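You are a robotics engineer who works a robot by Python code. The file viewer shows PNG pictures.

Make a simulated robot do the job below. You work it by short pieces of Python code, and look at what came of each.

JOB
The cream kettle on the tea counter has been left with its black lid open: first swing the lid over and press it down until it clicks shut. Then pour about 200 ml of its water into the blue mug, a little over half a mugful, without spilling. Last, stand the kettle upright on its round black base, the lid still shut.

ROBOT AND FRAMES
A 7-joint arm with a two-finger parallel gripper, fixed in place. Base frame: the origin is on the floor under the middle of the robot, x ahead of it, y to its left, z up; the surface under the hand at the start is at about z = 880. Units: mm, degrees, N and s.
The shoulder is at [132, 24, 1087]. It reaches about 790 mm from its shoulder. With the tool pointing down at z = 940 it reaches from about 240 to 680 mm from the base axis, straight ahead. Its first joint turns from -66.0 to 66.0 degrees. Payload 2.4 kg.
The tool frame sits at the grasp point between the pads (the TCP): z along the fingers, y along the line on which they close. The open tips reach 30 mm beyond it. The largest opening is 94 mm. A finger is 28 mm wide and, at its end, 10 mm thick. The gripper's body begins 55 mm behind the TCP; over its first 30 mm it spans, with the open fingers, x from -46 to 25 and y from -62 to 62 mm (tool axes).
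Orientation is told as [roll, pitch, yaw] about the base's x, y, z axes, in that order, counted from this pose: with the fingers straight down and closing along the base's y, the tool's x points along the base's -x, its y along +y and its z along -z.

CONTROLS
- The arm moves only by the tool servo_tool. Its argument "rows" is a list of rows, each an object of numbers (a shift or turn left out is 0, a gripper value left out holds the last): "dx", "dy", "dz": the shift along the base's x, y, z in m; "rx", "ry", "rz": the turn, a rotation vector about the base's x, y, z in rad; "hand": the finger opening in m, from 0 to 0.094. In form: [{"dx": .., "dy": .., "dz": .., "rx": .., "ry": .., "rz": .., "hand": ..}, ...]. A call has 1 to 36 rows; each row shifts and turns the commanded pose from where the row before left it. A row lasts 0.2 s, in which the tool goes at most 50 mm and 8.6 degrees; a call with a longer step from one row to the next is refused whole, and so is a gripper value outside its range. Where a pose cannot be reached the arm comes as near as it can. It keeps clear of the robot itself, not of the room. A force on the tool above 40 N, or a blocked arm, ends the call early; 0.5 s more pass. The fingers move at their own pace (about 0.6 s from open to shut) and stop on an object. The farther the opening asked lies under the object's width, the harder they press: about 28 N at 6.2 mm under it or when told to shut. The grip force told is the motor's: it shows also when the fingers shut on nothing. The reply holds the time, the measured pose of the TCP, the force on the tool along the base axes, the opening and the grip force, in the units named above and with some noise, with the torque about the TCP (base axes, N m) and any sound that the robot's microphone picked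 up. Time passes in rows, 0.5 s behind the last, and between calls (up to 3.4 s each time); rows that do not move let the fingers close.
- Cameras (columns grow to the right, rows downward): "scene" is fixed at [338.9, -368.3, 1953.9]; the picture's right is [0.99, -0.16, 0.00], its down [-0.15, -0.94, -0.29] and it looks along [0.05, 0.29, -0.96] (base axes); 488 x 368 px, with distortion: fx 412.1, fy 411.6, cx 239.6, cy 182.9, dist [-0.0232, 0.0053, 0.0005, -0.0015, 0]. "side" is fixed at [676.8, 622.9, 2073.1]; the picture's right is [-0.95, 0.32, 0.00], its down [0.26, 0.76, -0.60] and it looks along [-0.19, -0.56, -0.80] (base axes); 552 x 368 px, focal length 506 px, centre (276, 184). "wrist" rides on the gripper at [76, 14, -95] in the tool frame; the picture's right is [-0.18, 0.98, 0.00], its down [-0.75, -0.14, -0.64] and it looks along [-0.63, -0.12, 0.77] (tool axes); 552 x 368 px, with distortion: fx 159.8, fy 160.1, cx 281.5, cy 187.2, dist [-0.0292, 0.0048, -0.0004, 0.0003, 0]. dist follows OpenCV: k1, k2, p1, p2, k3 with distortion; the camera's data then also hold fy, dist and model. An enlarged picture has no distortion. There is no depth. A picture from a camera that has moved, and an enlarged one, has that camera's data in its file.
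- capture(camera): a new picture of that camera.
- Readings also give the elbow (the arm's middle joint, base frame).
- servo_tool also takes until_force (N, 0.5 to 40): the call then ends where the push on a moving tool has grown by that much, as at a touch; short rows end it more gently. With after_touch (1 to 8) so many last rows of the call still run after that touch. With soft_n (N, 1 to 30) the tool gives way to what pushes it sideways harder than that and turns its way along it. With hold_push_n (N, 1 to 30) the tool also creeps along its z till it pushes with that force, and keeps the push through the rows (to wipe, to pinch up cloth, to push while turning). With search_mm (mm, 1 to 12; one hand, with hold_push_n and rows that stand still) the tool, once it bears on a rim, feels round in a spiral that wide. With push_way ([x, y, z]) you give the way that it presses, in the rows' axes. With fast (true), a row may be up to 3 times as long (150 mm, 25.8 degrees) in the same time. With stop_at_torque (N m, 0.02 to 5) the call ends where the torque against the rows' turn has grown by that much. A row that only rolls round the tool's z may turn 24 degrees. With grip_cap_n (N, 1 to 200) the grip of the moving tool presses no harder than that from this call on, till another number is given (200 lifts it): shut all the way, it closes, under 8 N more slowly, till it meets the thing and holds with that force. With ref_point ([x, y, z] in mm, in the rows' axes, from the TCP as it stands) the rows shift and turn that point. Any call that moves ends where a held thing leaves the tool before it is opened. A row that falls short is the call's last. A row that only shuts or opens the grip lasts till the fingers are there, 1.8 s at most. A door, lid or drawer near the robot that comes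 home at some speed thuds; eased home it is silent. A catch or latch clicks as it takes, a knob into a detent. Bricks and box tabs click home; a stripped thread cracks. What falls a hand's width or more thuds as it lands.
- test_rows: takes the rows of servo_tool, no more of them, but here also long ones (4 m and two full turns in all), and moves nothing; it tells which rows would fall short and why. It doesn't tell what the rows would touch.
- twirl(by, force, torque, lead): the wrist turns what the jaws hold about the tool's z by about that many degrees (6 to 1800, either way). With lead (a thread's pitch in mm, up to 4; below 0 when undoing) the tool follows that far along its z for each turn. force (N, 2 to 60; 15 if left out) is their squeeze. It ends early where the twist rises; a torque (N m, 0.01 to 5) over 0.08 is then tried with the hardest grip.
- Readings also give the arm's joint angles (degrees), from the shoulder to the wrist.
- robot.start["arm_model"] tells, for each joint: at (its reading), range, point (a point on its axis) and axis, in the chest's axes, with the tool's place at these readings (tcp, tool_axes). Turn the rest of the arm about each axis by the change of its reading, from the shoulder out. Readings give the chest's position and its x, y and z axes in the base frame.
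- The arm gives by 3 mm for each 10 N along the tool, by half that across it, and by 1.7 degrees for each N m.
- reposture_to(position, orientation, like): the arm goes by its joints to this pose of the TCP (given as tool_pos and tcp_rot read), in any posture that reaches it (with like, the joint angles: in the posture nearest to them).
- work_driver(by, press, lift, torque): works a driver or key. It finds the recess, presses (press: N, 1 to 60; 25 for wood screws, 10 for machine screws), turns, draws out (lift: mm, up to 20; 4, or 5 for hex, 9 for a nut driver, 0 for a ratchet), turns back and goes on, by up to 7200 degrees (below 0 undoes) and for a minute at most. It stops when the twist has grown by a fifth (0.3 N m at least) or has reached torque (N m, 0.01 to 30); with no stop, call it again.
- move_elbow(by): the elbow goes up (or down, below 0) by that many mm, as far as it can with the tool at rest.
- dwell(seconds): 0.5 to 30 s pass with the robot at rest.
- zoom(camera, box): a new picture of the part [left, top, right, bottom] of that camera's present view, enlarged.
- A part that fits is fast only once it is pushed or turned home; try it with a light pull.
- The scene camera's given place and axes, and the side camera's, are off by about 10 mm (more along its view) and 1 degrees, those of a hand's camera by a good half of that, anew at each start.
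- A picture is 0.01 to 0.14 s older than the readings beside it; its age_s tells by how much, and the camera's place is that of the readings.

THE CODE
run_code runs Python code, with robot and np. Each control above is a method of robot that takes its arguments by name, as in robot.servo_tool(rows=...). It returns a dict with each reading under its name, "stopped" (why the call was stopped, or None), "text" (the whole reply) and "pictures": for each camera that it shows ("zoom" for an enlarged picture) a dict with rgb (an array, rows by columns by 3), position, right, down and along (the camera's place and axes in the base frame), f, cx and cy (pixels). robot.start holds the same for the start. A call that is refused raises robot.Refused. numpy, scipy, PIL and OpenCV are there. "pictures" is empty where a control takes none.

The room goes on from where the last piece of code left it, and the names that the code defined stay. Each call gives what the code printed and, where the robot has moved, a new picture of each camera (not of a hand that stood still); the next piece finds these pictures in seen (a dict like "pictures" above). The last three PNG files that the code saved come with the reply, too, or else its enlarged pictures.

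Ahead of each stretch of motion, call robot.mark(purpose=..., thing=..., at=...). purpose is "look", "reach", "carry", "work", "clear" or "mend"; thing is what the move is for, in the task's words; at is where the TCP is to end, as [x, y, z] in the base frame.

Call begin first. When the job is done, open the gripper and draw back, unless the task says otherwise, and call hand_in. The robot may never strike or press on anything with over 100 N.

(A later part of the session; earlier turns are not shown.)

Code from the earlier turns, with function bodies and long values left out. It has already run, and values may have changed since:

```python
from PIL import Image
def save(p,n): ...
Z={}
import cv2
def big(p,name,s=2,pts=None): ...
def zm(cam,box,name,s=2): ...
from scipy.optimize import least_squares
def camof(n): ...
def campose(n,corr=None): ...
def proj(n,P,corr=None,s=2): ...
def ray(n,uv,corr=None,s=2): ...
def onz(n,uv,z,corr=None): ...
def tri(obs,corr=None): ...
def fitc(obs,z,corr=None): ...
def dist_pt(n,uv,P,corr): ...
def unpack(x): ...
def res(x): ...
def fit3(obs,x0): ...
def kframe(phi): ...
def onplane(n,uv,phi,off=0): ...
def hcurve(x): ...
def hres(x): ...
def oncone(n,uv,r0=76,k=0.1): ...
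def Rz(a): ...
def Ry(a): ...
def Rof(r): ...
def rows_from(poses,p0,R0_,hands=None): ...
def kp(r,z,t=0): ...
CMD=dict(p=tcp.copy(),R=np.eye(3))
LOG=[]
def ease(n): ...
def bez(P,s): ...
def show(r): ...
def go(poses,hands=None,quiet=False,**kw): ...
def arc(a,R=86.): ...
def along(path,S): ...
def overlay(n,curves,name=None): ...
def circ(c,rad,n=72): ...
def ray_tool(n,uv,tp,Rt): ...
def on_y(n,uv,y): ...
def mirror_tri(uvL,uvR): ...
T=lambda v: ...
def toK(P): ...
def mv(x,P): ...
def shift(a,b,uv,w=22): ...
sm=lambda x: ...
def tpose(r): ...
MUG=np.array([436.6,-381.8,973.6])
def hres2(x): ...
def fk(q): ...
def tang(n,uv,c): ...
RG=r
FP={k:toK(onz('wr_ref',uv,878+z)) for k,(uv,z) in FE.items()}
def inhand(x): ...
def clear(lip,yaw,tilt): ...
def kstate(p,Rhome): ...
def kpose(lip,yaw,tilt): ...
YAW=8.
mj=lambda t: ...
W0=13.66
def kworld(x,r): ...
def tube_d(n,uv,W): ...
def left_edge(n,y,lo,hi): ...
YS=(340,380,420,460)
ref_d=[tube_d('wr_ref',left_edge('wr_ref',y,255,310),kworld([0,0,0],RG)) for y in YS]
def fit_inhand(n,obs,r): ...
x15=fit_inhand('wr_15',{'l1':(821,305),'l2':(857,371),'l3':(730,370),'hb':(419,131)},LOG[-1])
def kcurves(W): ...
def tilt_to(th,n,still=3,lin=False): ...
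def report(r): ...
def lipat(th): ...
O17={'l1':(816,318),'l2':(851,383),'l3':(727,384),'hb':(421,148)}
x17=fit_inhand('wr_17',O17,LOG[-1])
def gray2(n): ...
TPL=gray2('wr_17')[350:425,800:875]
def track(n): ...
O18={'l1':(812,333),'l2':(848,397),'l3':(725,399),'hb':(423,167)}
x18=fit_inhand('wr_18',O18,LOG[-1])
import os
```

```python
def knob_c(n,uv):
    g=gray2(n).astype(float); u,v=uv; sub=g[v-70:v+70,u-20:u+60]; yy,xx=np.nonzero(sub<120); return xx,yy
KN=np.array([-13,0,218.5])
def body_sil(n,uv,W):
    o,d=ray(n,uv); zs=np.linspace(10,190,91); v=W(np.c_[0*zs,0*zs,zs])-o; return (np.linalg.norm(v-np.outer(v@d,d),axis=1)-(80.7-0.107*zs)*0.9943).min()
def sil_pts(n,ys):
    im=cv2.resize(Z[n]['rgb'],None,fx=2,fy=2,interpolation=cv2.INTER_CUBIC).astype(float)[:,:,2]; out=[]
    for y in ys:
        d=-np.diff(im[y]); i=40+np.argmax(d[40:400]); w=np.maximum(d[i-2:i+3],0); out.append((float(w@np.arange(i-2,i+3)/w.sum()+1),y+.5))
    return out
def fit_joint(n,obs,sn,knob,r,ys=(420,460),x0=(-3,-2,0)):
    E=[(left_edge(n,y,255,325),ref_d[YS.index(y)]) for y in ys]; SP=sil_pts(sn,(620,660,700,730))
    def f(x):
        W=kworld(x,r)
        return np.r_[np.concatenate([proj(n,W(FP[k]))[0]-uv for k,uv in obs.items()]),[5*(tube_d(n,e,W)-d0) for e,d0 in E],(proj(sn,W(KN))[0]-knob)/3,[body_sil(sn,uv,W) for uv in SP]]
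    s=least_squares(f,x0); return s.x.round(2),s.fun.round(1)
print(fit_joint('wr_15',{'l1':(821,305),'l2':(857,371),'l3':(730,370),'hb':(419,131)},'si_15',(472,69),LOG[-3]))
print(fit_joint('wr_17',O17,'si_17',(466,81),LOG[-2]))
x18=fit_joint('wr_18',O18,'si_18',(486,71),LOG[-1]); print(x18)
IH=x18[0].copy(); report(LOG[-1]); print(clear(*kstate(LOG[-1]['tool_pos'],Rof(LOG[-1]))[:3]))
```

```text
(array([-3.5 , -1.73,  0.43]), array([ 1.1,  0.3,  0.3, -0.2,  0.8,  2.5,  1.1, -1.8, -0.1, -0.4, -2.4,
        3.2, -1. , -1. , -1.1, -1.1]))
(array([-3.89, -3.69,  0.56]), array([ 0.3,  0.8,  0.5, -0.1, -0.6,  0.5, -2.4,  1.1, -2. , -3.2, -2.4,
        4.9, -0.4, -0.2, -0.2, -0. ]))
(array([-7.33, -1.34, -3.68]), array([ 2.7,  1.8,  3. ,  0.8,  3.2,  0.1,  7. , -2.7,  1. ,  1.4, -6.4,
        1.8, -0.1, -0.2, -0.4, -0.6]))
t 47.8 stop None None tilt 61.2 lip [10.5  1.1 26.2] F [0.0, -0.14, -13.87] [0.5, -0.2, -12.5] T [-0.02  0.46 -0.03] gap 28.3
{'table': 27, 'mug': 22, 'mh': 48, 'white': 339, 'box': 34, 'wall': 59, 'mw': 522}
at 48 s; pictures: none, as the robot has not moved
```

```python
def fit_w(n,obs,ys=(420,460),w=0.15):
    E=[(left_edge(n,y,255,325),ref_d[YS.index(y)]) for y in ys]
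    def f(x):
        W=kworld(x,RG)
        return np.r_[np.concatenate([proj('wr_ref',W(FP[k]))[0]-uv for k,uv in obs.items()]),[8*(tube_d('wr_ref',e,W)-d0) for e,d0 in E],w*x[1:]]
    s=least_squares(f,[-3,-2,0]); return s.x.round(2),s.fun.round(1)
print(fit_w('wr_13',{'l1':(827,266),'l2':(861,333),'l3':(733,335),'hb':(411,89)},ys=(380,420)))
print(fit_w('wr_14',{'l1':(827,269),'l2':(861,336),'l3':(733,338),'hb':(411,91)},ys=(380,420)))
print(fit_w('wr_15',{'l1':(821,305),'l2':(857,371),'l3':(730,370),'hb':(419,131)}))
print(fit_w('wr_17',O17))
x18=fit_w('wr_18',O18); print(x18)
IH=x18[0].copy(); report(LOG[-1])
overlay('si_19',kcurves(kworld(x18[0],LOG[-1])),'b')
```

```text
(array([ 1.77, -2.23,  1.62]), array([ 0.7, -0.1, -0. ,  0.4, -1.3,  0.6, -0.4, -0.7,  0.1,  0.4, -0.3,
        0.2]))
(array([ 0.66, -0.08,  1.83]), array([ 0.5,  0.4,  0.3,  1.2, -1. ,  1.3, -0. , -2.5,  0.4,  1.6, -0. ,
        0.3]))
(array([-2.96,  0.12,  0.88]), array([ 0.6, -0.1, -0.4, -0.8,  0.3,  1.8,  1. , -0.9,  0.7, -0.1,  0. ,
        0.1]))
(array([-5.06,  1.12, -1.82]), array([ 0.3,  0.9,  0.9, -0. ,  0.8,  0.3,  3.3, -1.8,  0.6,  0.7,  0.2,
       -0.3]))
(array([-6.82,  1.01, -3.32]), array([ 0.8,  1.4,  0.9,  0.3,  1.4, -0.6,  5.5, -2.3,  0.6,  1. ,  0.2,
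       -0.5]))
t 47.8 stop None None tilt 61.7 lip [12.2  1.1 27.7] F [0.0, -0.14, -13.87] [0.5, -0.2, -12.5] T [-0.02  0.46 -0.03] gap 28.3
at 48 s; pictures: b.png
```

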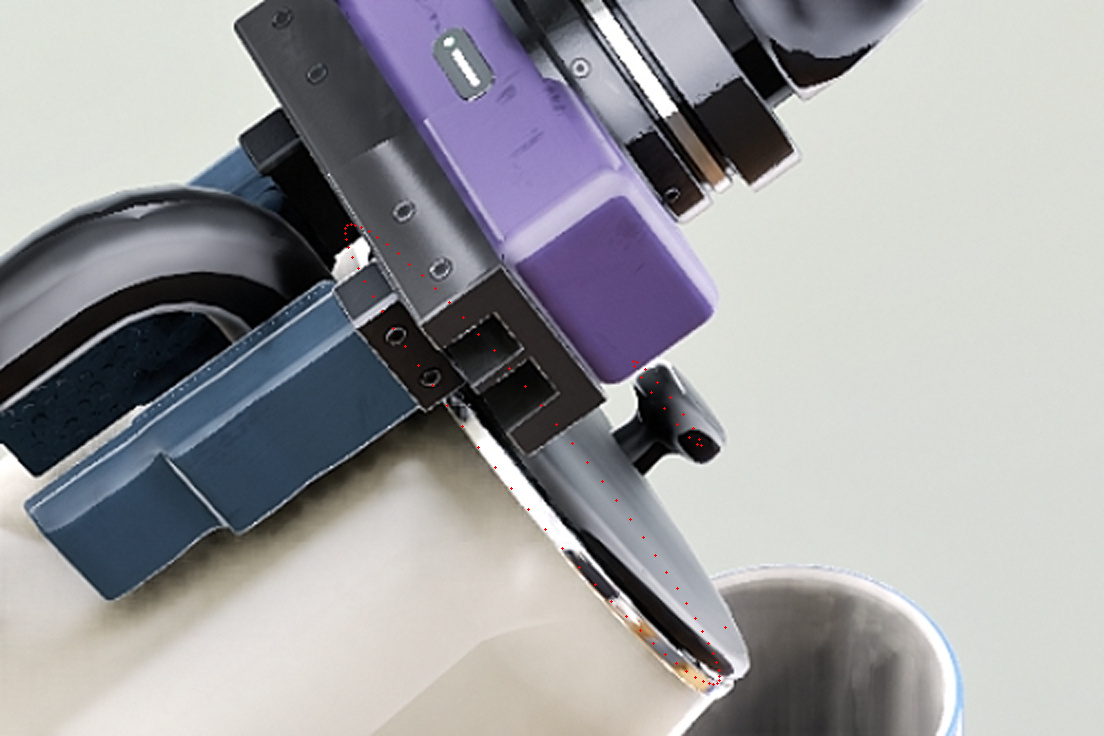

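```python
cnt=[20]
def look():
    global IH
    n=cnt[0]; cnt[0]+=1
    zm('wrist',[200,55,400,215],'wr_%d'%n); (du,dv),q=track('wr_%d'%n)
    if q>0.8: IH=np.array([-5.06-0.128*dv,0.3-0.03*dv,-1.2-0.105*dv])
    print('track',du,dv,q,IH.round(1)); report(LOG[-1])
    zm('side',[200,95,290,155],'si_%d'%n)
IH=np.array([-6.85,-0.1,-2.7])
def lipat(th):
    h=np.interp(th,[45,50,55,58,62,66,72],[62,48,33,26,20,16,15])
    return MUG+Rz(YAW)@[17,0,h]+[0,1,1.5]
r=tilt_to(66.5,6,still=3)
look()
```

```text
t 50.4 stop None None tilt 66.8 lip [17.3  1.  14.8] F [0.08, 0.3, -13.95] [-0.1, -0.7, -14.0] T [0.02 0.62 0.01] gap 28.3
wr_20 (372, 552, 3) 362.7 232.3 308.1
track 19 -30 0.76 [-6.8 -0.1 -2.7]
t 50.4 stop None None tilt 66.8 lip [17.3  1.  14.8] F [0.08, 0.3, -13.95] [-0.1, -0.7, -14.0] T [0.02 0.62 0.01] gap 28.3
si_20 (368, 552, 3) 3100.6 466.1 545.9
at 51 s; pictures: scene, wrist, side, wr_20.png, si_20.png
```

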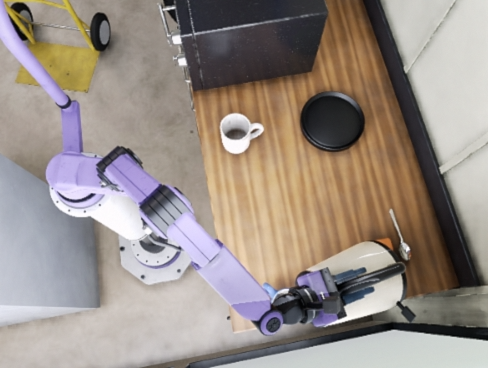

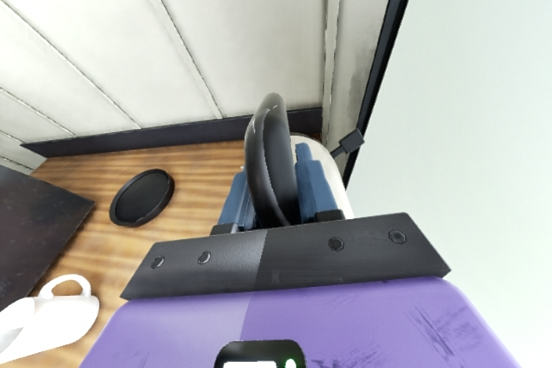

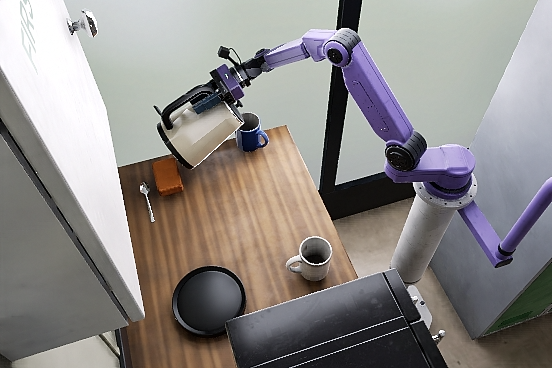

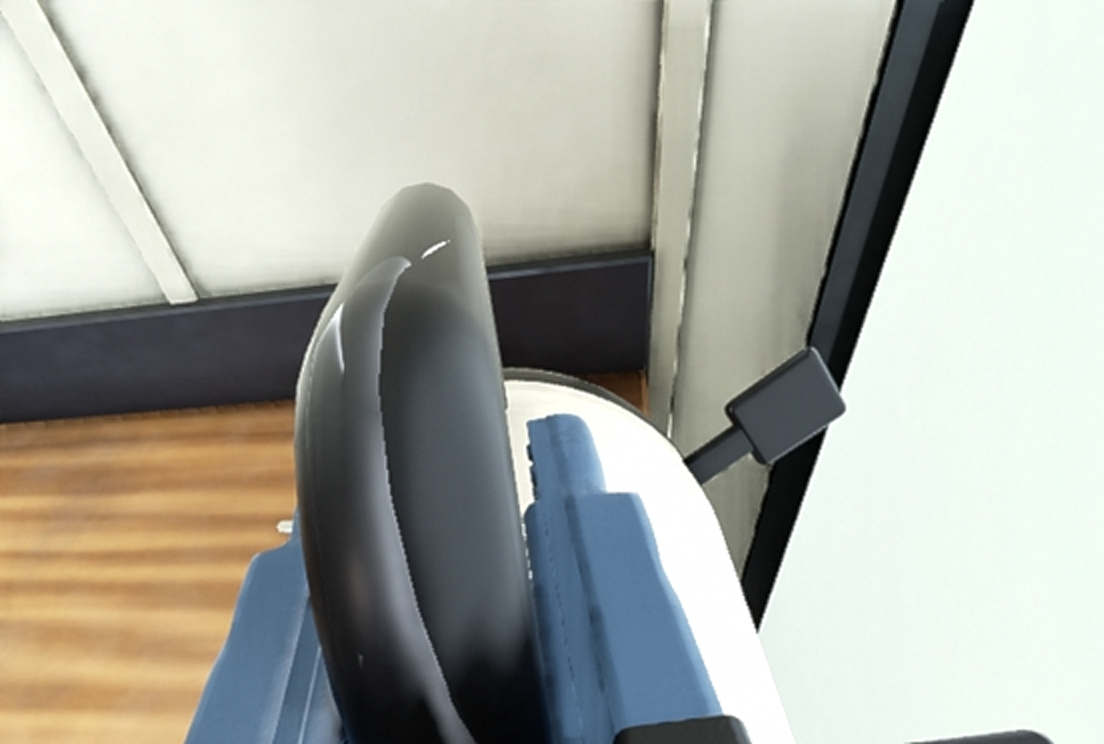

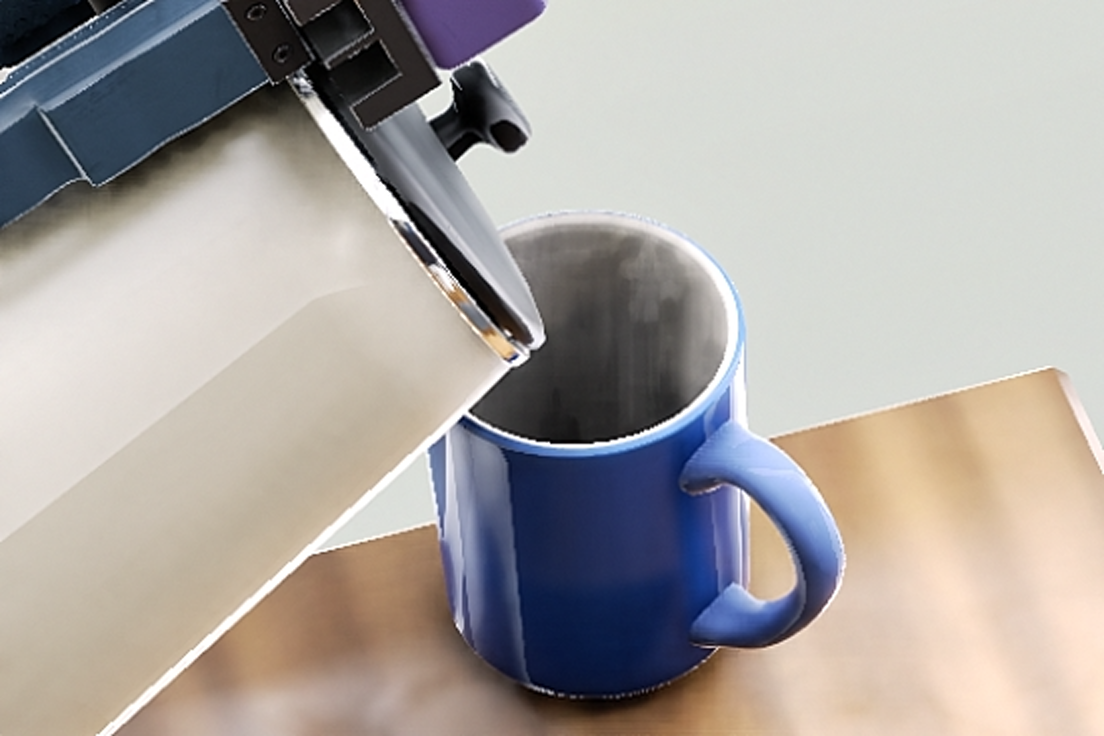

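```python
def hb_v(n):
    g=cv2.GaussianBlur(gray2(n).astype(float),(0,0),1.0)[:,418:434].mean(1); d=-np.diff(g); return 140+int(np.argmax(d[140:int(HBV[0])+45]))+1
HBV=[182]
print(hb_v('wr_18'),hb_v('wr_20'))
def ih_of(v):
    dv=(v-148)*0.735; return np.array([-5.06-0.128*dv,0.3-0.03*dv,-1.2-0.105*dv])
def look():
    global IH
    n=cnt[0]; cnt[0]+=1
    zm('wrist',[200,55,400,215],'wr_%d'%n); v=hb_v('wr_%d'%n)
    if HBV[0]-6<=v<=HBV[0]+40: HBV[0]=v; IH=ih_of(v)
    print('track',v,IH.round(1)); report(LOG[-1])
    zm('side',[200,95,290,155],'si_%d'%n)
IH=ih_of(182)
def lipat(th):
    h=np.interp(th,[45,50,55,58,62,66,72],[62,48,33,26,20,16,15])
    return MUG+Rz(YAW)@[16,0,h]+[0,1,1.5]
r=tilt_to(70.5,6,still=2)
look()
```

```text
168 183
t 52.6 stop None None tilt 70.6 lip [17.9 -1.3 13.9] F [-0.19, 0.44, -13.62] [-0.4, -0.5, -13.7] T [ 0.03  0.65 -0.02] gap 28.4
wr_21 (372, 552, 3) 362.7 232.3 308.1
track 198 [-9.8 -0.8 -5.1]
t 52.6 stop None None tilt 69.1 lip [15.2 -1.3 15.1] F [-0.19, 0.44, -13.62] [-0.4, -0.5, -13.7] T [ 0.03  0.65 -0.02] gap 28.4
si_21 (368, 552, 3) 3100.6 466.1 545.9
at 53 s; pictures: scene, wrist, side, wr_21.png, si_21.png
```

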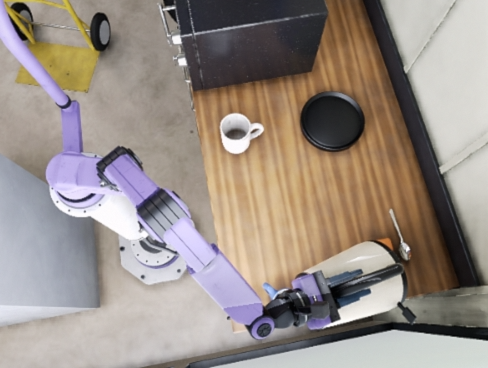

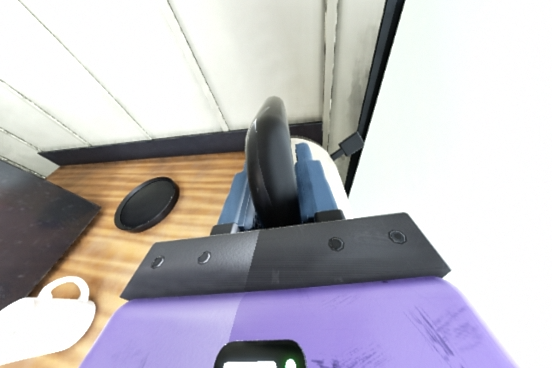

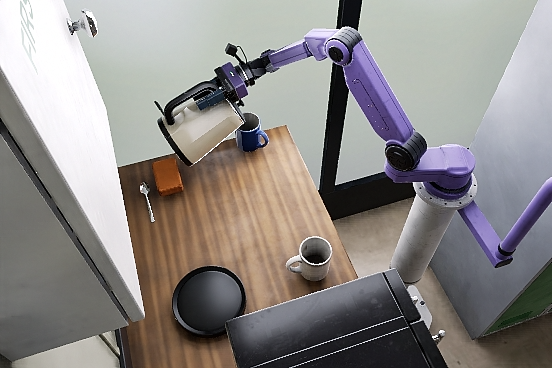

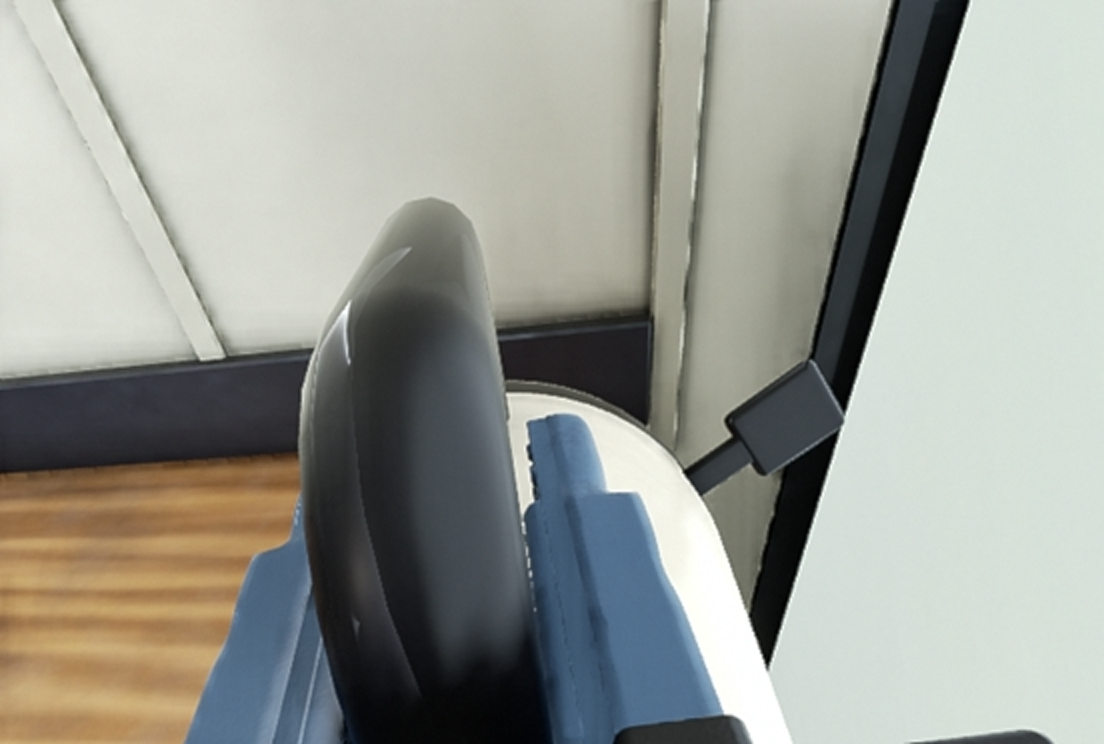

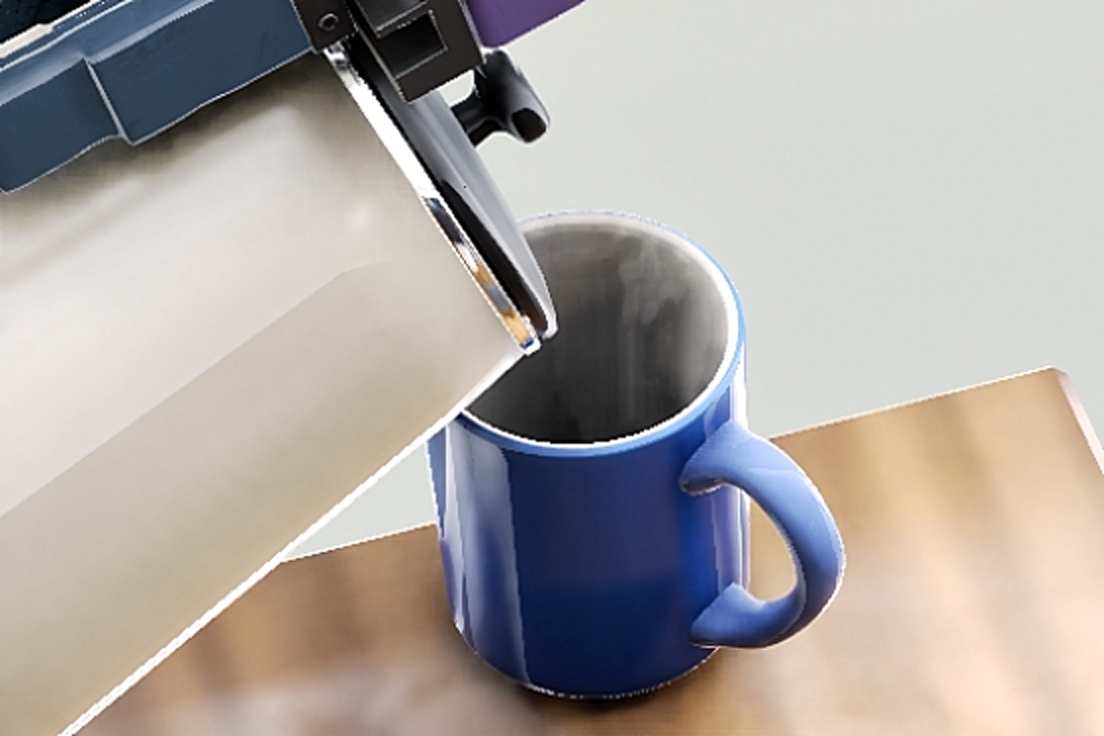

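```python
def lipat(th):
    h=np.interp(th,[45,50,55,58,62,66,72],[62,48,33,26,20,16,15])
    return MUG+Rz(YAW)@[15,0,h]+[0,1.5,1.5]
r=tilt_to(75,6,still=2)
look()
zm('scene',[240,270,330,345],'sc_22')
```

```text
t 55.1 stop None None tilt 75.0 lip [15.4  1.4 15.3] F [-0.18, -0.24, -14.07] [-0.1, 0.6, -13.1] T [0.03 0.76 0.02] gap 28.3
wr_22 (372, 552, 3) 362.7 232.3 308.1
track 211 [-11.   -1.1  -6.1]
t 55.1 stop None None tilt 73.8 lip [13.2  1.4 16.1] F [-0.18, -0.24, -14.07] [-0.1, 0.6, -13.1] T [0.03 0.76 0.02] gap 28.3
si_22 (368, 552, 3) 3100.6 466.1 545.9
sc_22 (372, 488, 3) 2024.9 19.5 -428.9
at 57 s; pictures: scene, wrist, side, wr_22.png, si_22.png, sc_22.png
```

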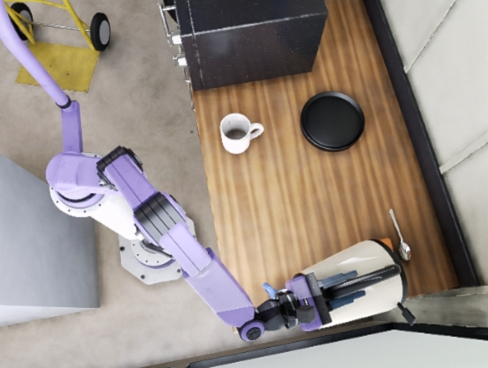

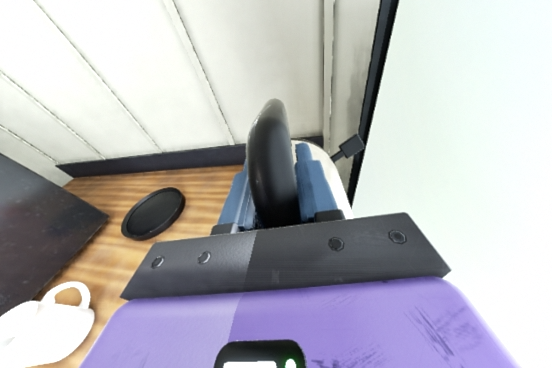

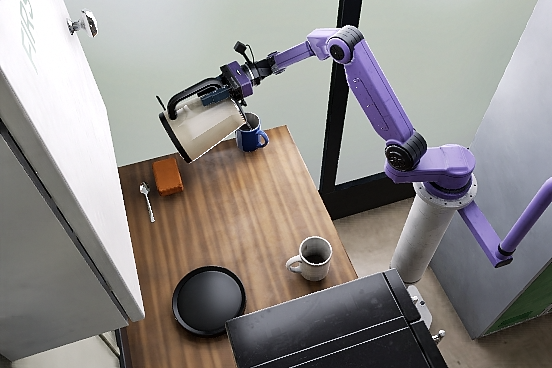

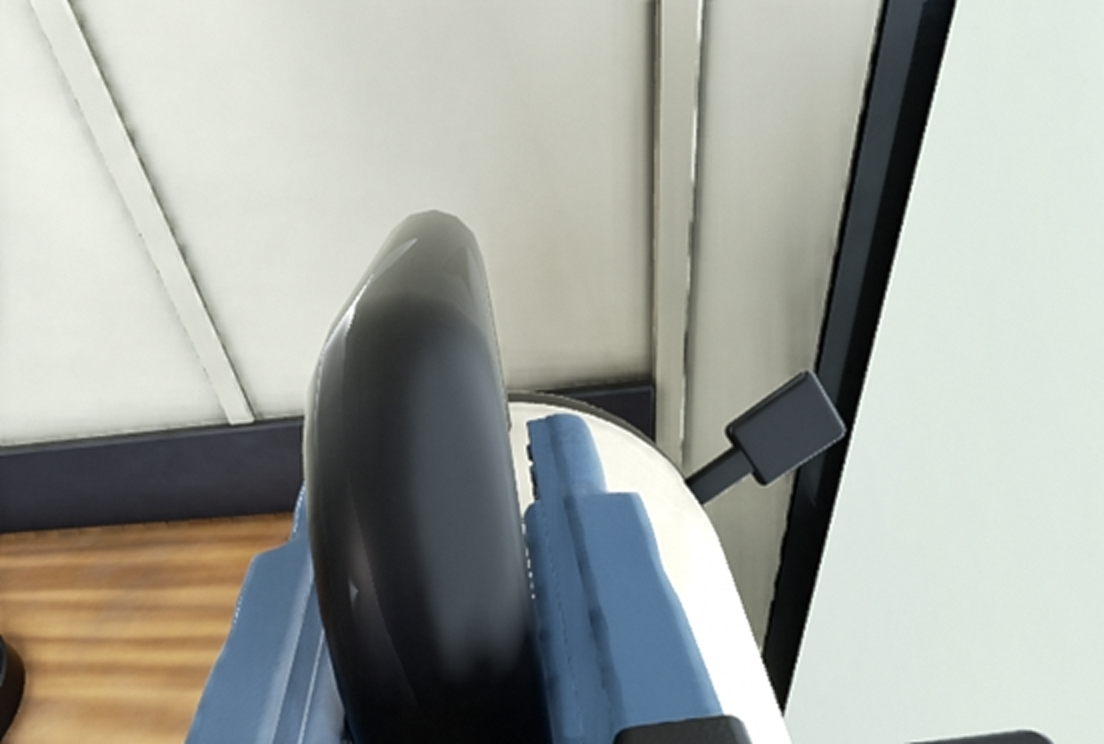

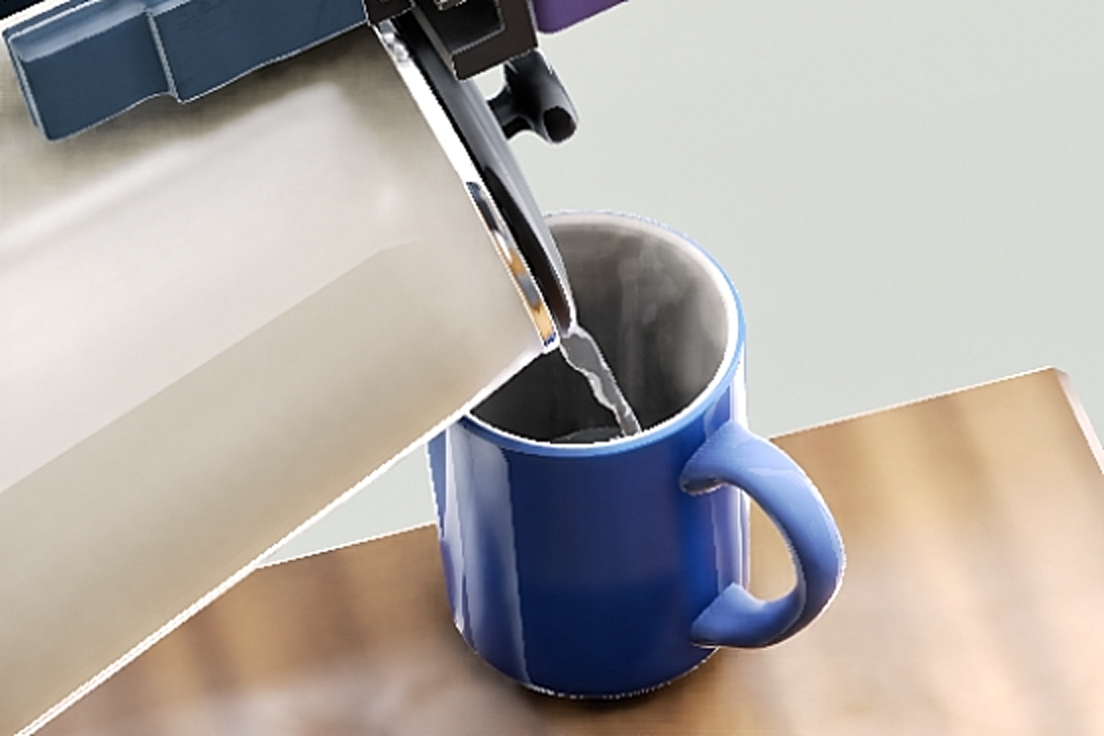

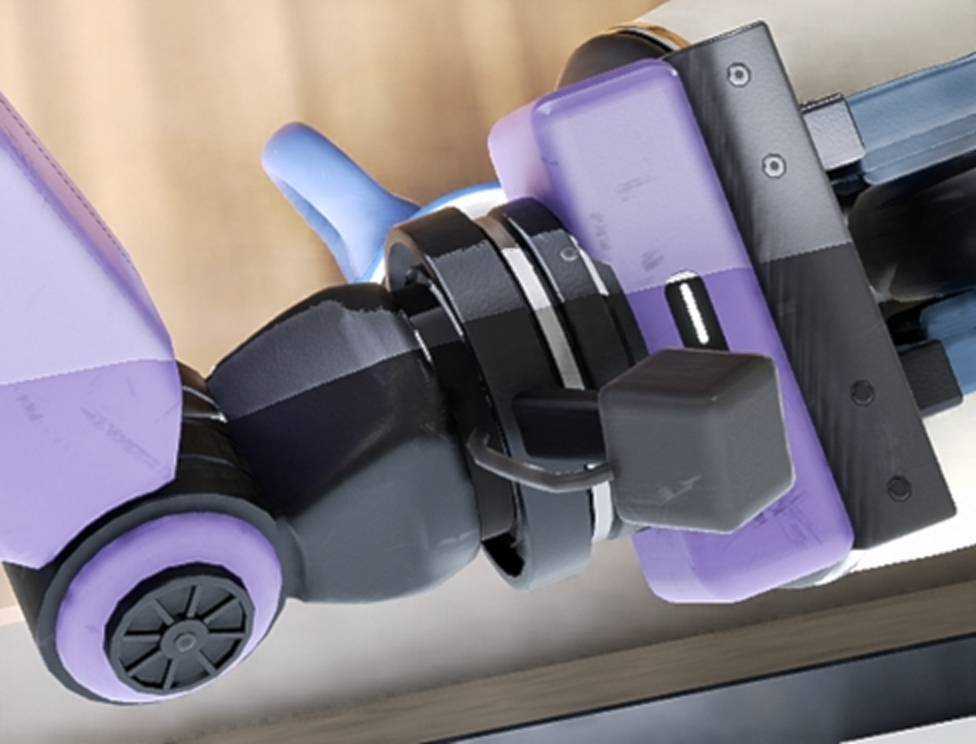

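```python
look()
zm('side',[228,108,273,138],'si_L')
for z in (885,890,895,900,910,920,930,940,950):
    q=proj('si_L',circ([MUG[0],MUG[1],z],35.0,360)); print(z,q[np.argmin(q[:,1])].round())
print('inner rim',fitc([('sc_m',[(660,240),(827,415),(672,583),(504,405)])],973.6))
for z in (884,888,892,896): print(z,fitc([('sc_m',[(630,276),(764,410),(635,553),(725,318),(728,510),(570,286),(575,538)])],z))
im=Z['si_m']['rgb'][60:220,100:300]; Image.fromarray(cv2.resize(im,None,fx=5,fy=5,interpolation=cv2.INTER_CUBIC)).save('a.png')
im=Z['sc_m']['rgb'][105:305,230:430]; Image.fromarray(cv2.resize((255*(im/255.)**3).astype(np.uint8),None,fx=5,fy=5,interpolation=cv2.INTER_CUBIC)).save('b.png')
```

```text
wr_23 (372, 552, 3) 362.7 232.3 308.1
track 212 [-11.1  -1.1  -6.1]
t 55.1 stop None None tilt 73.7 lip [13.   1.4 16.2] F [-0.18, -0.24, -14.07] [-0.1, 0.6, -13.1] T [0.03 0.76 0.02] gap 28.3
si_23 (368, 552, 3) 3100.6 466.1 545.9
si_L (368, 552, 3) 6201.2 588.8 932.3
885 [519. 617.]
890 [517. 591.]
895 [515. 564.]
900 [513. 537.]
910 [509. 484.]
920 [505. 429.]
930 [501. 374.]
940 [496. 319.]
950 [492. 262.]
inner rim [('sc_m', array([ 436.8, -381.8]), np.float64(38.1))]
884 [('sc_m', array([ 437.1, -381.8]), np.float64(34.0))]
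888 [('sc_m', array([ 436.7, -381.7]), np.float64(33.9))]
892 [('sc_m', array([ 436.3, -381.7]), np.float64(33.8))]
896 [('sc_m', array([ 435.9, -381.7]), np.float64(33.7))]
at 63 s; pictures: si_L.png, a.png, b.png
```

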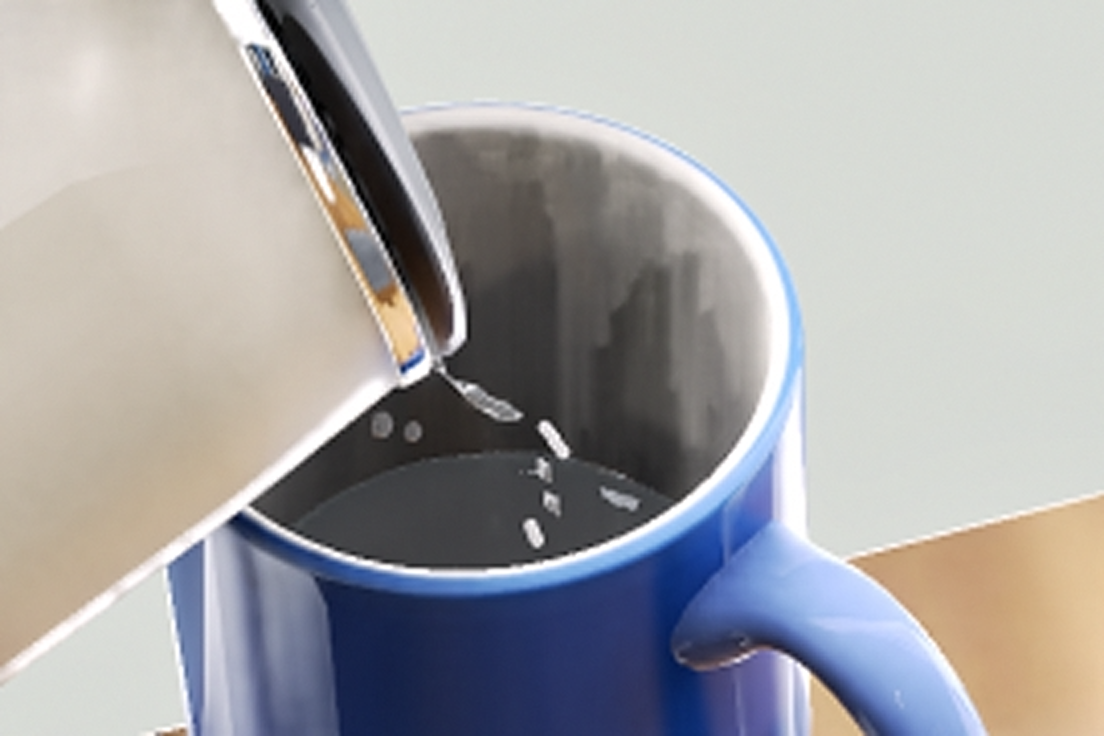

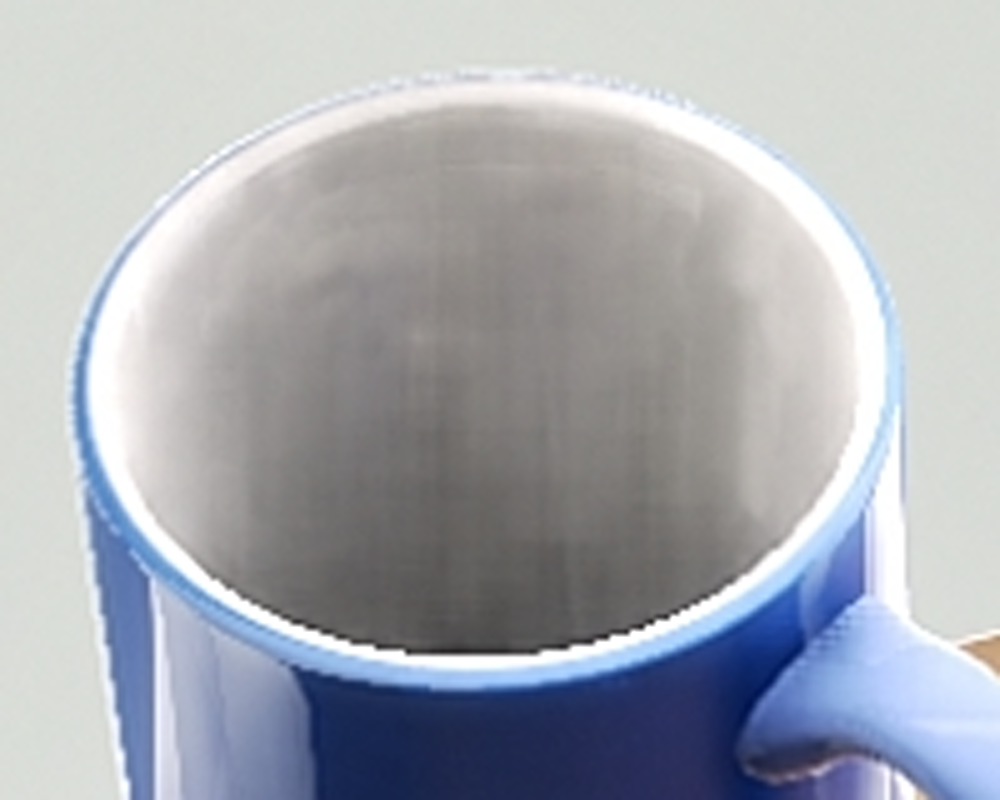

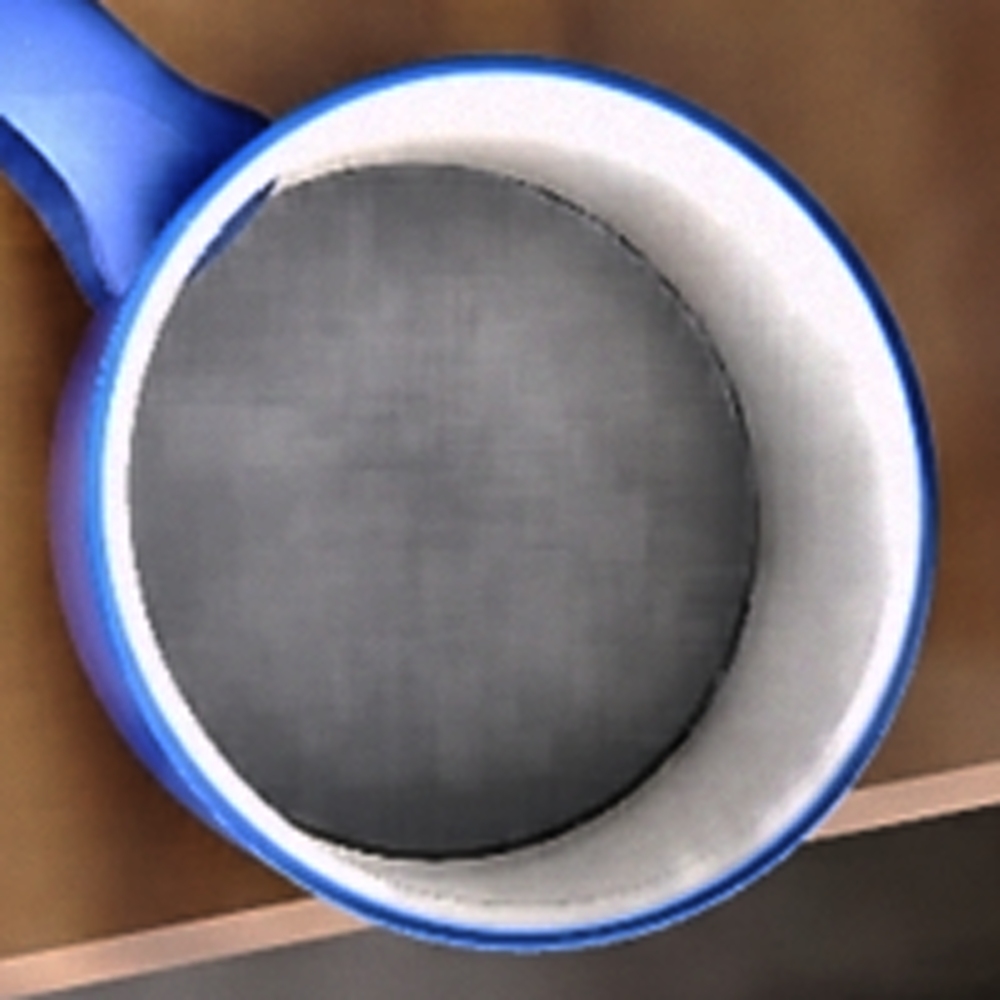

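```python
def level(n,zlo=905,zhi=960):
    im=cv2.GaussianBlur(Z[n]['rgb'].astype(np.float32),(0,0),0.8); ch=(im[:,:,2]-im[:,:,0])/(im.mean(2)+20)
    best=[]
    a=np.radians(np.linspace(215,275,40))
    for z in np.arange(zlo,zhi,0.5):
        q=proj(n,np.c_[MUG[0]+35*np.cos(a),MUG[1]+35*np.sin(a),z+0*a],s=1); u=q[:,0].astype(int); v=q[:,1].astype(int)
        best.append((np.median(np.mean([ch[v+k,u]-ch[v-k,u] for k in (1,2,3,4,5)],0)),z))
    return max(best)[::-1]
print('test',level('si_L'))
def vol(z): return np.pi*34.8**2*(z-886)/1000
def snap():
    n='si_L%d'%cnt[0]; cnt[0]+=1; Z[n]=robot.zoom(camera='side',box=[228,108,273,138])['pictures']['zoom']; return n
r=robot.dwell(seconds=1.5); LOG.append(r); report(r)
n=snap(); z1,q=level(n); vw=(W0+r['mean force'][2])/9.81*1000
print('level',z1,q,'ml',vol(z1),'by weight',vw)
if abs(level('si_L')[0]-916)<2.5 and 914<z1<924 and abs(vw-vol(z1))<30:
    v1=0.6*vol(z1)+0.4*vw; zt=z1+(200-v1)/3.85; th=kstate(CMD['p'],CMD['R'])[2]
    print('target level',zt)
    r=tilt_to(th+(200-v1)/34+0.9,4,still=0)
    zp=z1
    for i in range(10):
        n=snap(); z,q=level(n,zp-1,zp+20); print(i,z,round(float(q),3)); zp=max(zp,z)
        if z>=zt-2.0:
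            r=tilt_to(62,6,still=0); break
        r=robot.dwell(seconds=0.5); LOG.append(r); print('   ',r['t'],r['mean force'])
big(Z[n],'a')
n=snap(); big(Z[n],'b'); print(level(n))
zm('wrist',[200,55,400,215],'wr_p'); print(hb_v('wr_p'))
```

```text
test (np.float64(915.5), np.float32(0.068278745))
t 68.2 stop None None tilt 73.7 lip [13.   1.2 16.4] F [0.07, 0.42, -12.34] [-1.0, -0.4, -13.0] T [0.03 0.72 0.  ] gap 28.3
level 918.5 0.08267663 ml 123.64931693410993 by weight 134.55657492354743
target level 937.1981246415884
t 70.0 stop None None tilt 76.8 lip [16.4  0.6 15.1] F None [0.1, 0.0, -12.3] T [-0.01  0.73  0.  ] gap 28.3
0 922.5 0.063
    71.1 [0.32, 0.19, -12.7]
1 927.0 0.07
    72.3 [0.33, 0.04, -12.3]
2 931.0 0.074
    73.4 [0.27, 0.18, -12.15]
3 933.5 0.078
    74.7 [-0.03, -0.21, -12.15]
4 936.0 0.083
t 76.8 stop None None tilt 62.7 lip [16.8 -0.  17.8] F None [-0.5, -0.2, -11.8] T [ 0.01  0.47 -0.01] gap 28.3
(np.float64(935.0), np.float32(0.09894752))
wr_p (372, 552, 3) 362.7 232.3 308.1
213
at 78 s; pictures: scene, wrist, side, a.png, b.png, wr_p.png
```

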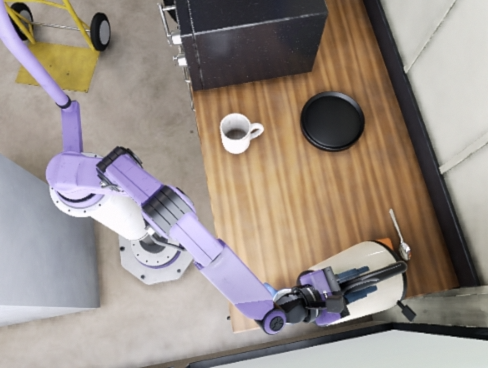

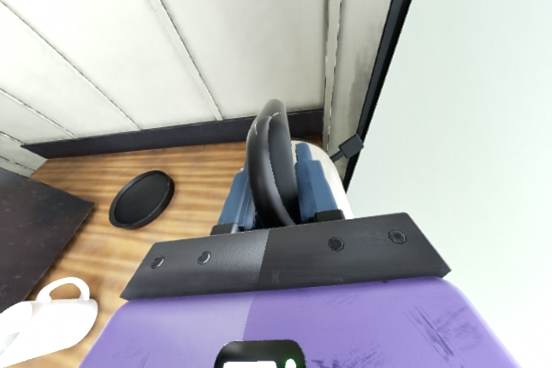

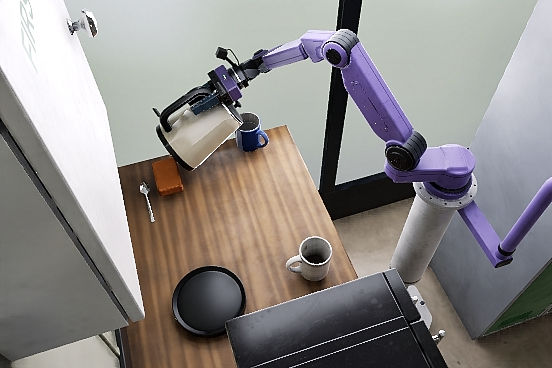

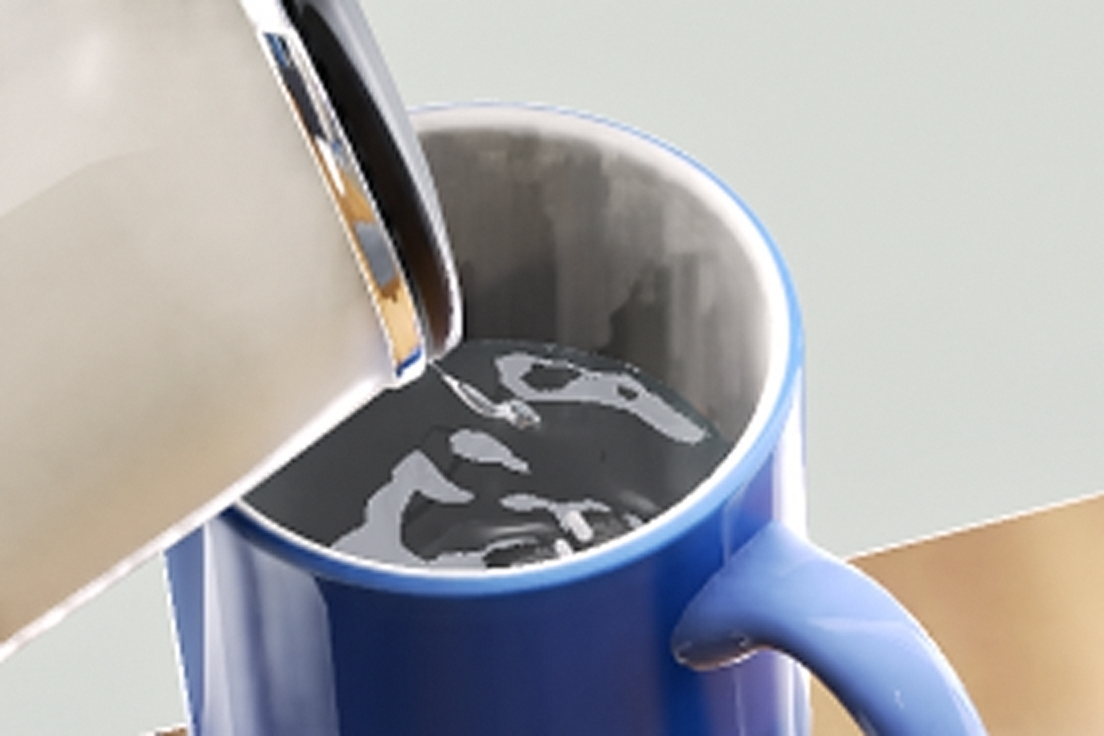

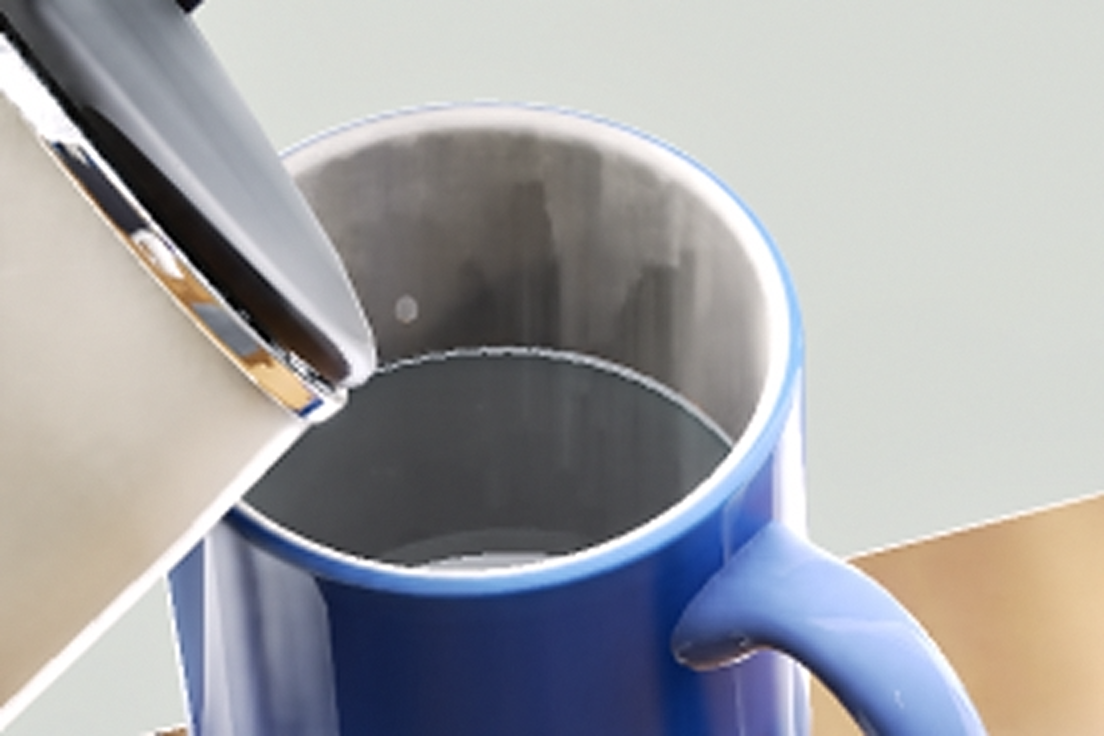

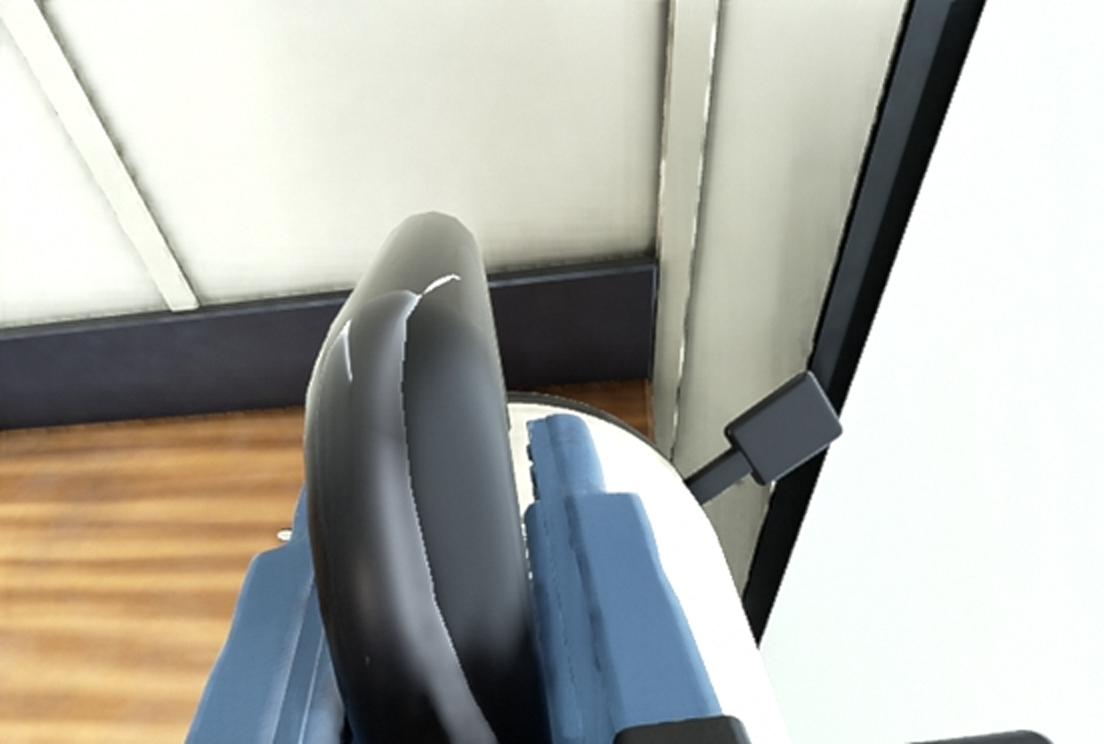

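```python
r=robot.dwell(seconds=4); LOG.append(r); report(r)
print('white floor',fit3([('si_g',[(418,457),(450,440),(485,436),(520,447),(550,473)]),('sc_g',[(325,626),(345,605),(375,597),(405,606),(423,623)]),('wr_b',[(359,150),(372,200),(400,230),(430,239),(465,226),(372,113)]),('wr_10',[(159,70),(175,115),(205,150),(235,165)]),('sc_10',[(260,118),(285,92),(323,82),(360,92),(380,112)])],[400,81,886,34]))
def tang0(n,uv,c):
    o,d=ray(n,uv); ts=np.arange(100,1700,.5); P=o+np.outer(ts,d); rr=np.hypot(P[:,0]-c[0],P[:,1]-c[1]); i=np.argmin(rr); return float(round(P[i,2],1)),float(round(rr[i],1))
print('blue outer',[tang0('si_m',uv,MUG) for uv in [(233,310),(244,400),(258,500),(266,550),(561,300),(563,360),(566,470)]])
print('blue inner top',fit3([('wr_m',[(500,55),(560,140),(605,230),(626,330),(612,410)]),('si_m',[(390,380),(300,358),(480,362),(250,290),(540,285)])],[436,-381,972,36]))
n=snap(); print(level(n))
g=cv2.resize(Z[n]['rgb'],None,fx=2,fy=2,interpolation=cv2.INTER_CUBIC).astype(float).mean(2)
pts=[]
q=proj(n,circ([MUG[0],MUG[1],935],35,720)); q=q[q[:,1]<470]; q=q[np.argsort(q[:,0])]
for u in range(390,730,15):
    v0=int(np.interp(u,q[:,0],q[:,1])); pts.append((u+.5,v0-12+np.argmax(g[v0-12:v0+12,u])+.5))
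s=least_squares(lambda x:[np.hypot(*(onz(n,uv,x[0])[:2]-MUG[:2]-[x[2],0]))-x[1] for uv in pts]+[x[2]],[935,35,0]); print(s.x.round(1),np.abs(s.fun).max().round(2))
overlay(n,[circ(MUG,39.7),circ([MUG[0],MUG[1],s.x[0]],s.x[1])],'a')
zm('side',[190,100,310,180],'si_t')
zm('scene',[220,260,330,345],'sc_t')
```

```text
t 81.8 stop None None tilt 62.7 lip [16.7 -0.1 17.8] F [0.08, 0.01, -11.9] [0.8, -0.3, -12.2] T [-0.01  0.47  0.  ] gap 28.3
white floor (array([400.1,  81.7, 887. ,  34.1]), array([-0.4, -0.4, -0. , -0.4, -0.9,  1.3,  2.1,  2. ,  0.7,  0.1,  0.3,
        0.3,  0.9,  0.7,  0.2, -0.6, -1. , -0. ,  1.1,  0.4, -0.9, -1.4,
       -1.7, -1.3, -1.3]))
blue outer [(964.6, 39.4), (932.2, 39.1), (895.2, 38.3), (876.0, 37.7), (959.9, 39.4), (938.3, 39.3), (897.9, 38.7)]
blue inner top (array([ 436.5, -381.7,  972.3,   35. ]), array([-0.3, -0.1, -0.1, -0.6, -0.1, -0.2,  0.1,  1. ,  0. ,  0.1]))
(np.float64(935.0), np.float32(0.09154199))
[ 9.346e+02  3.470e+01 -2.000e-01] 0.42
si_t (368, 552, 3) 2325.5 395.6 386.4
sc_t (372, 488, 3) 1788.1 89.1 -335.1
at 82 s; pictures: scene, wrist, side, a.png, si_t.png, sc_t.png
```

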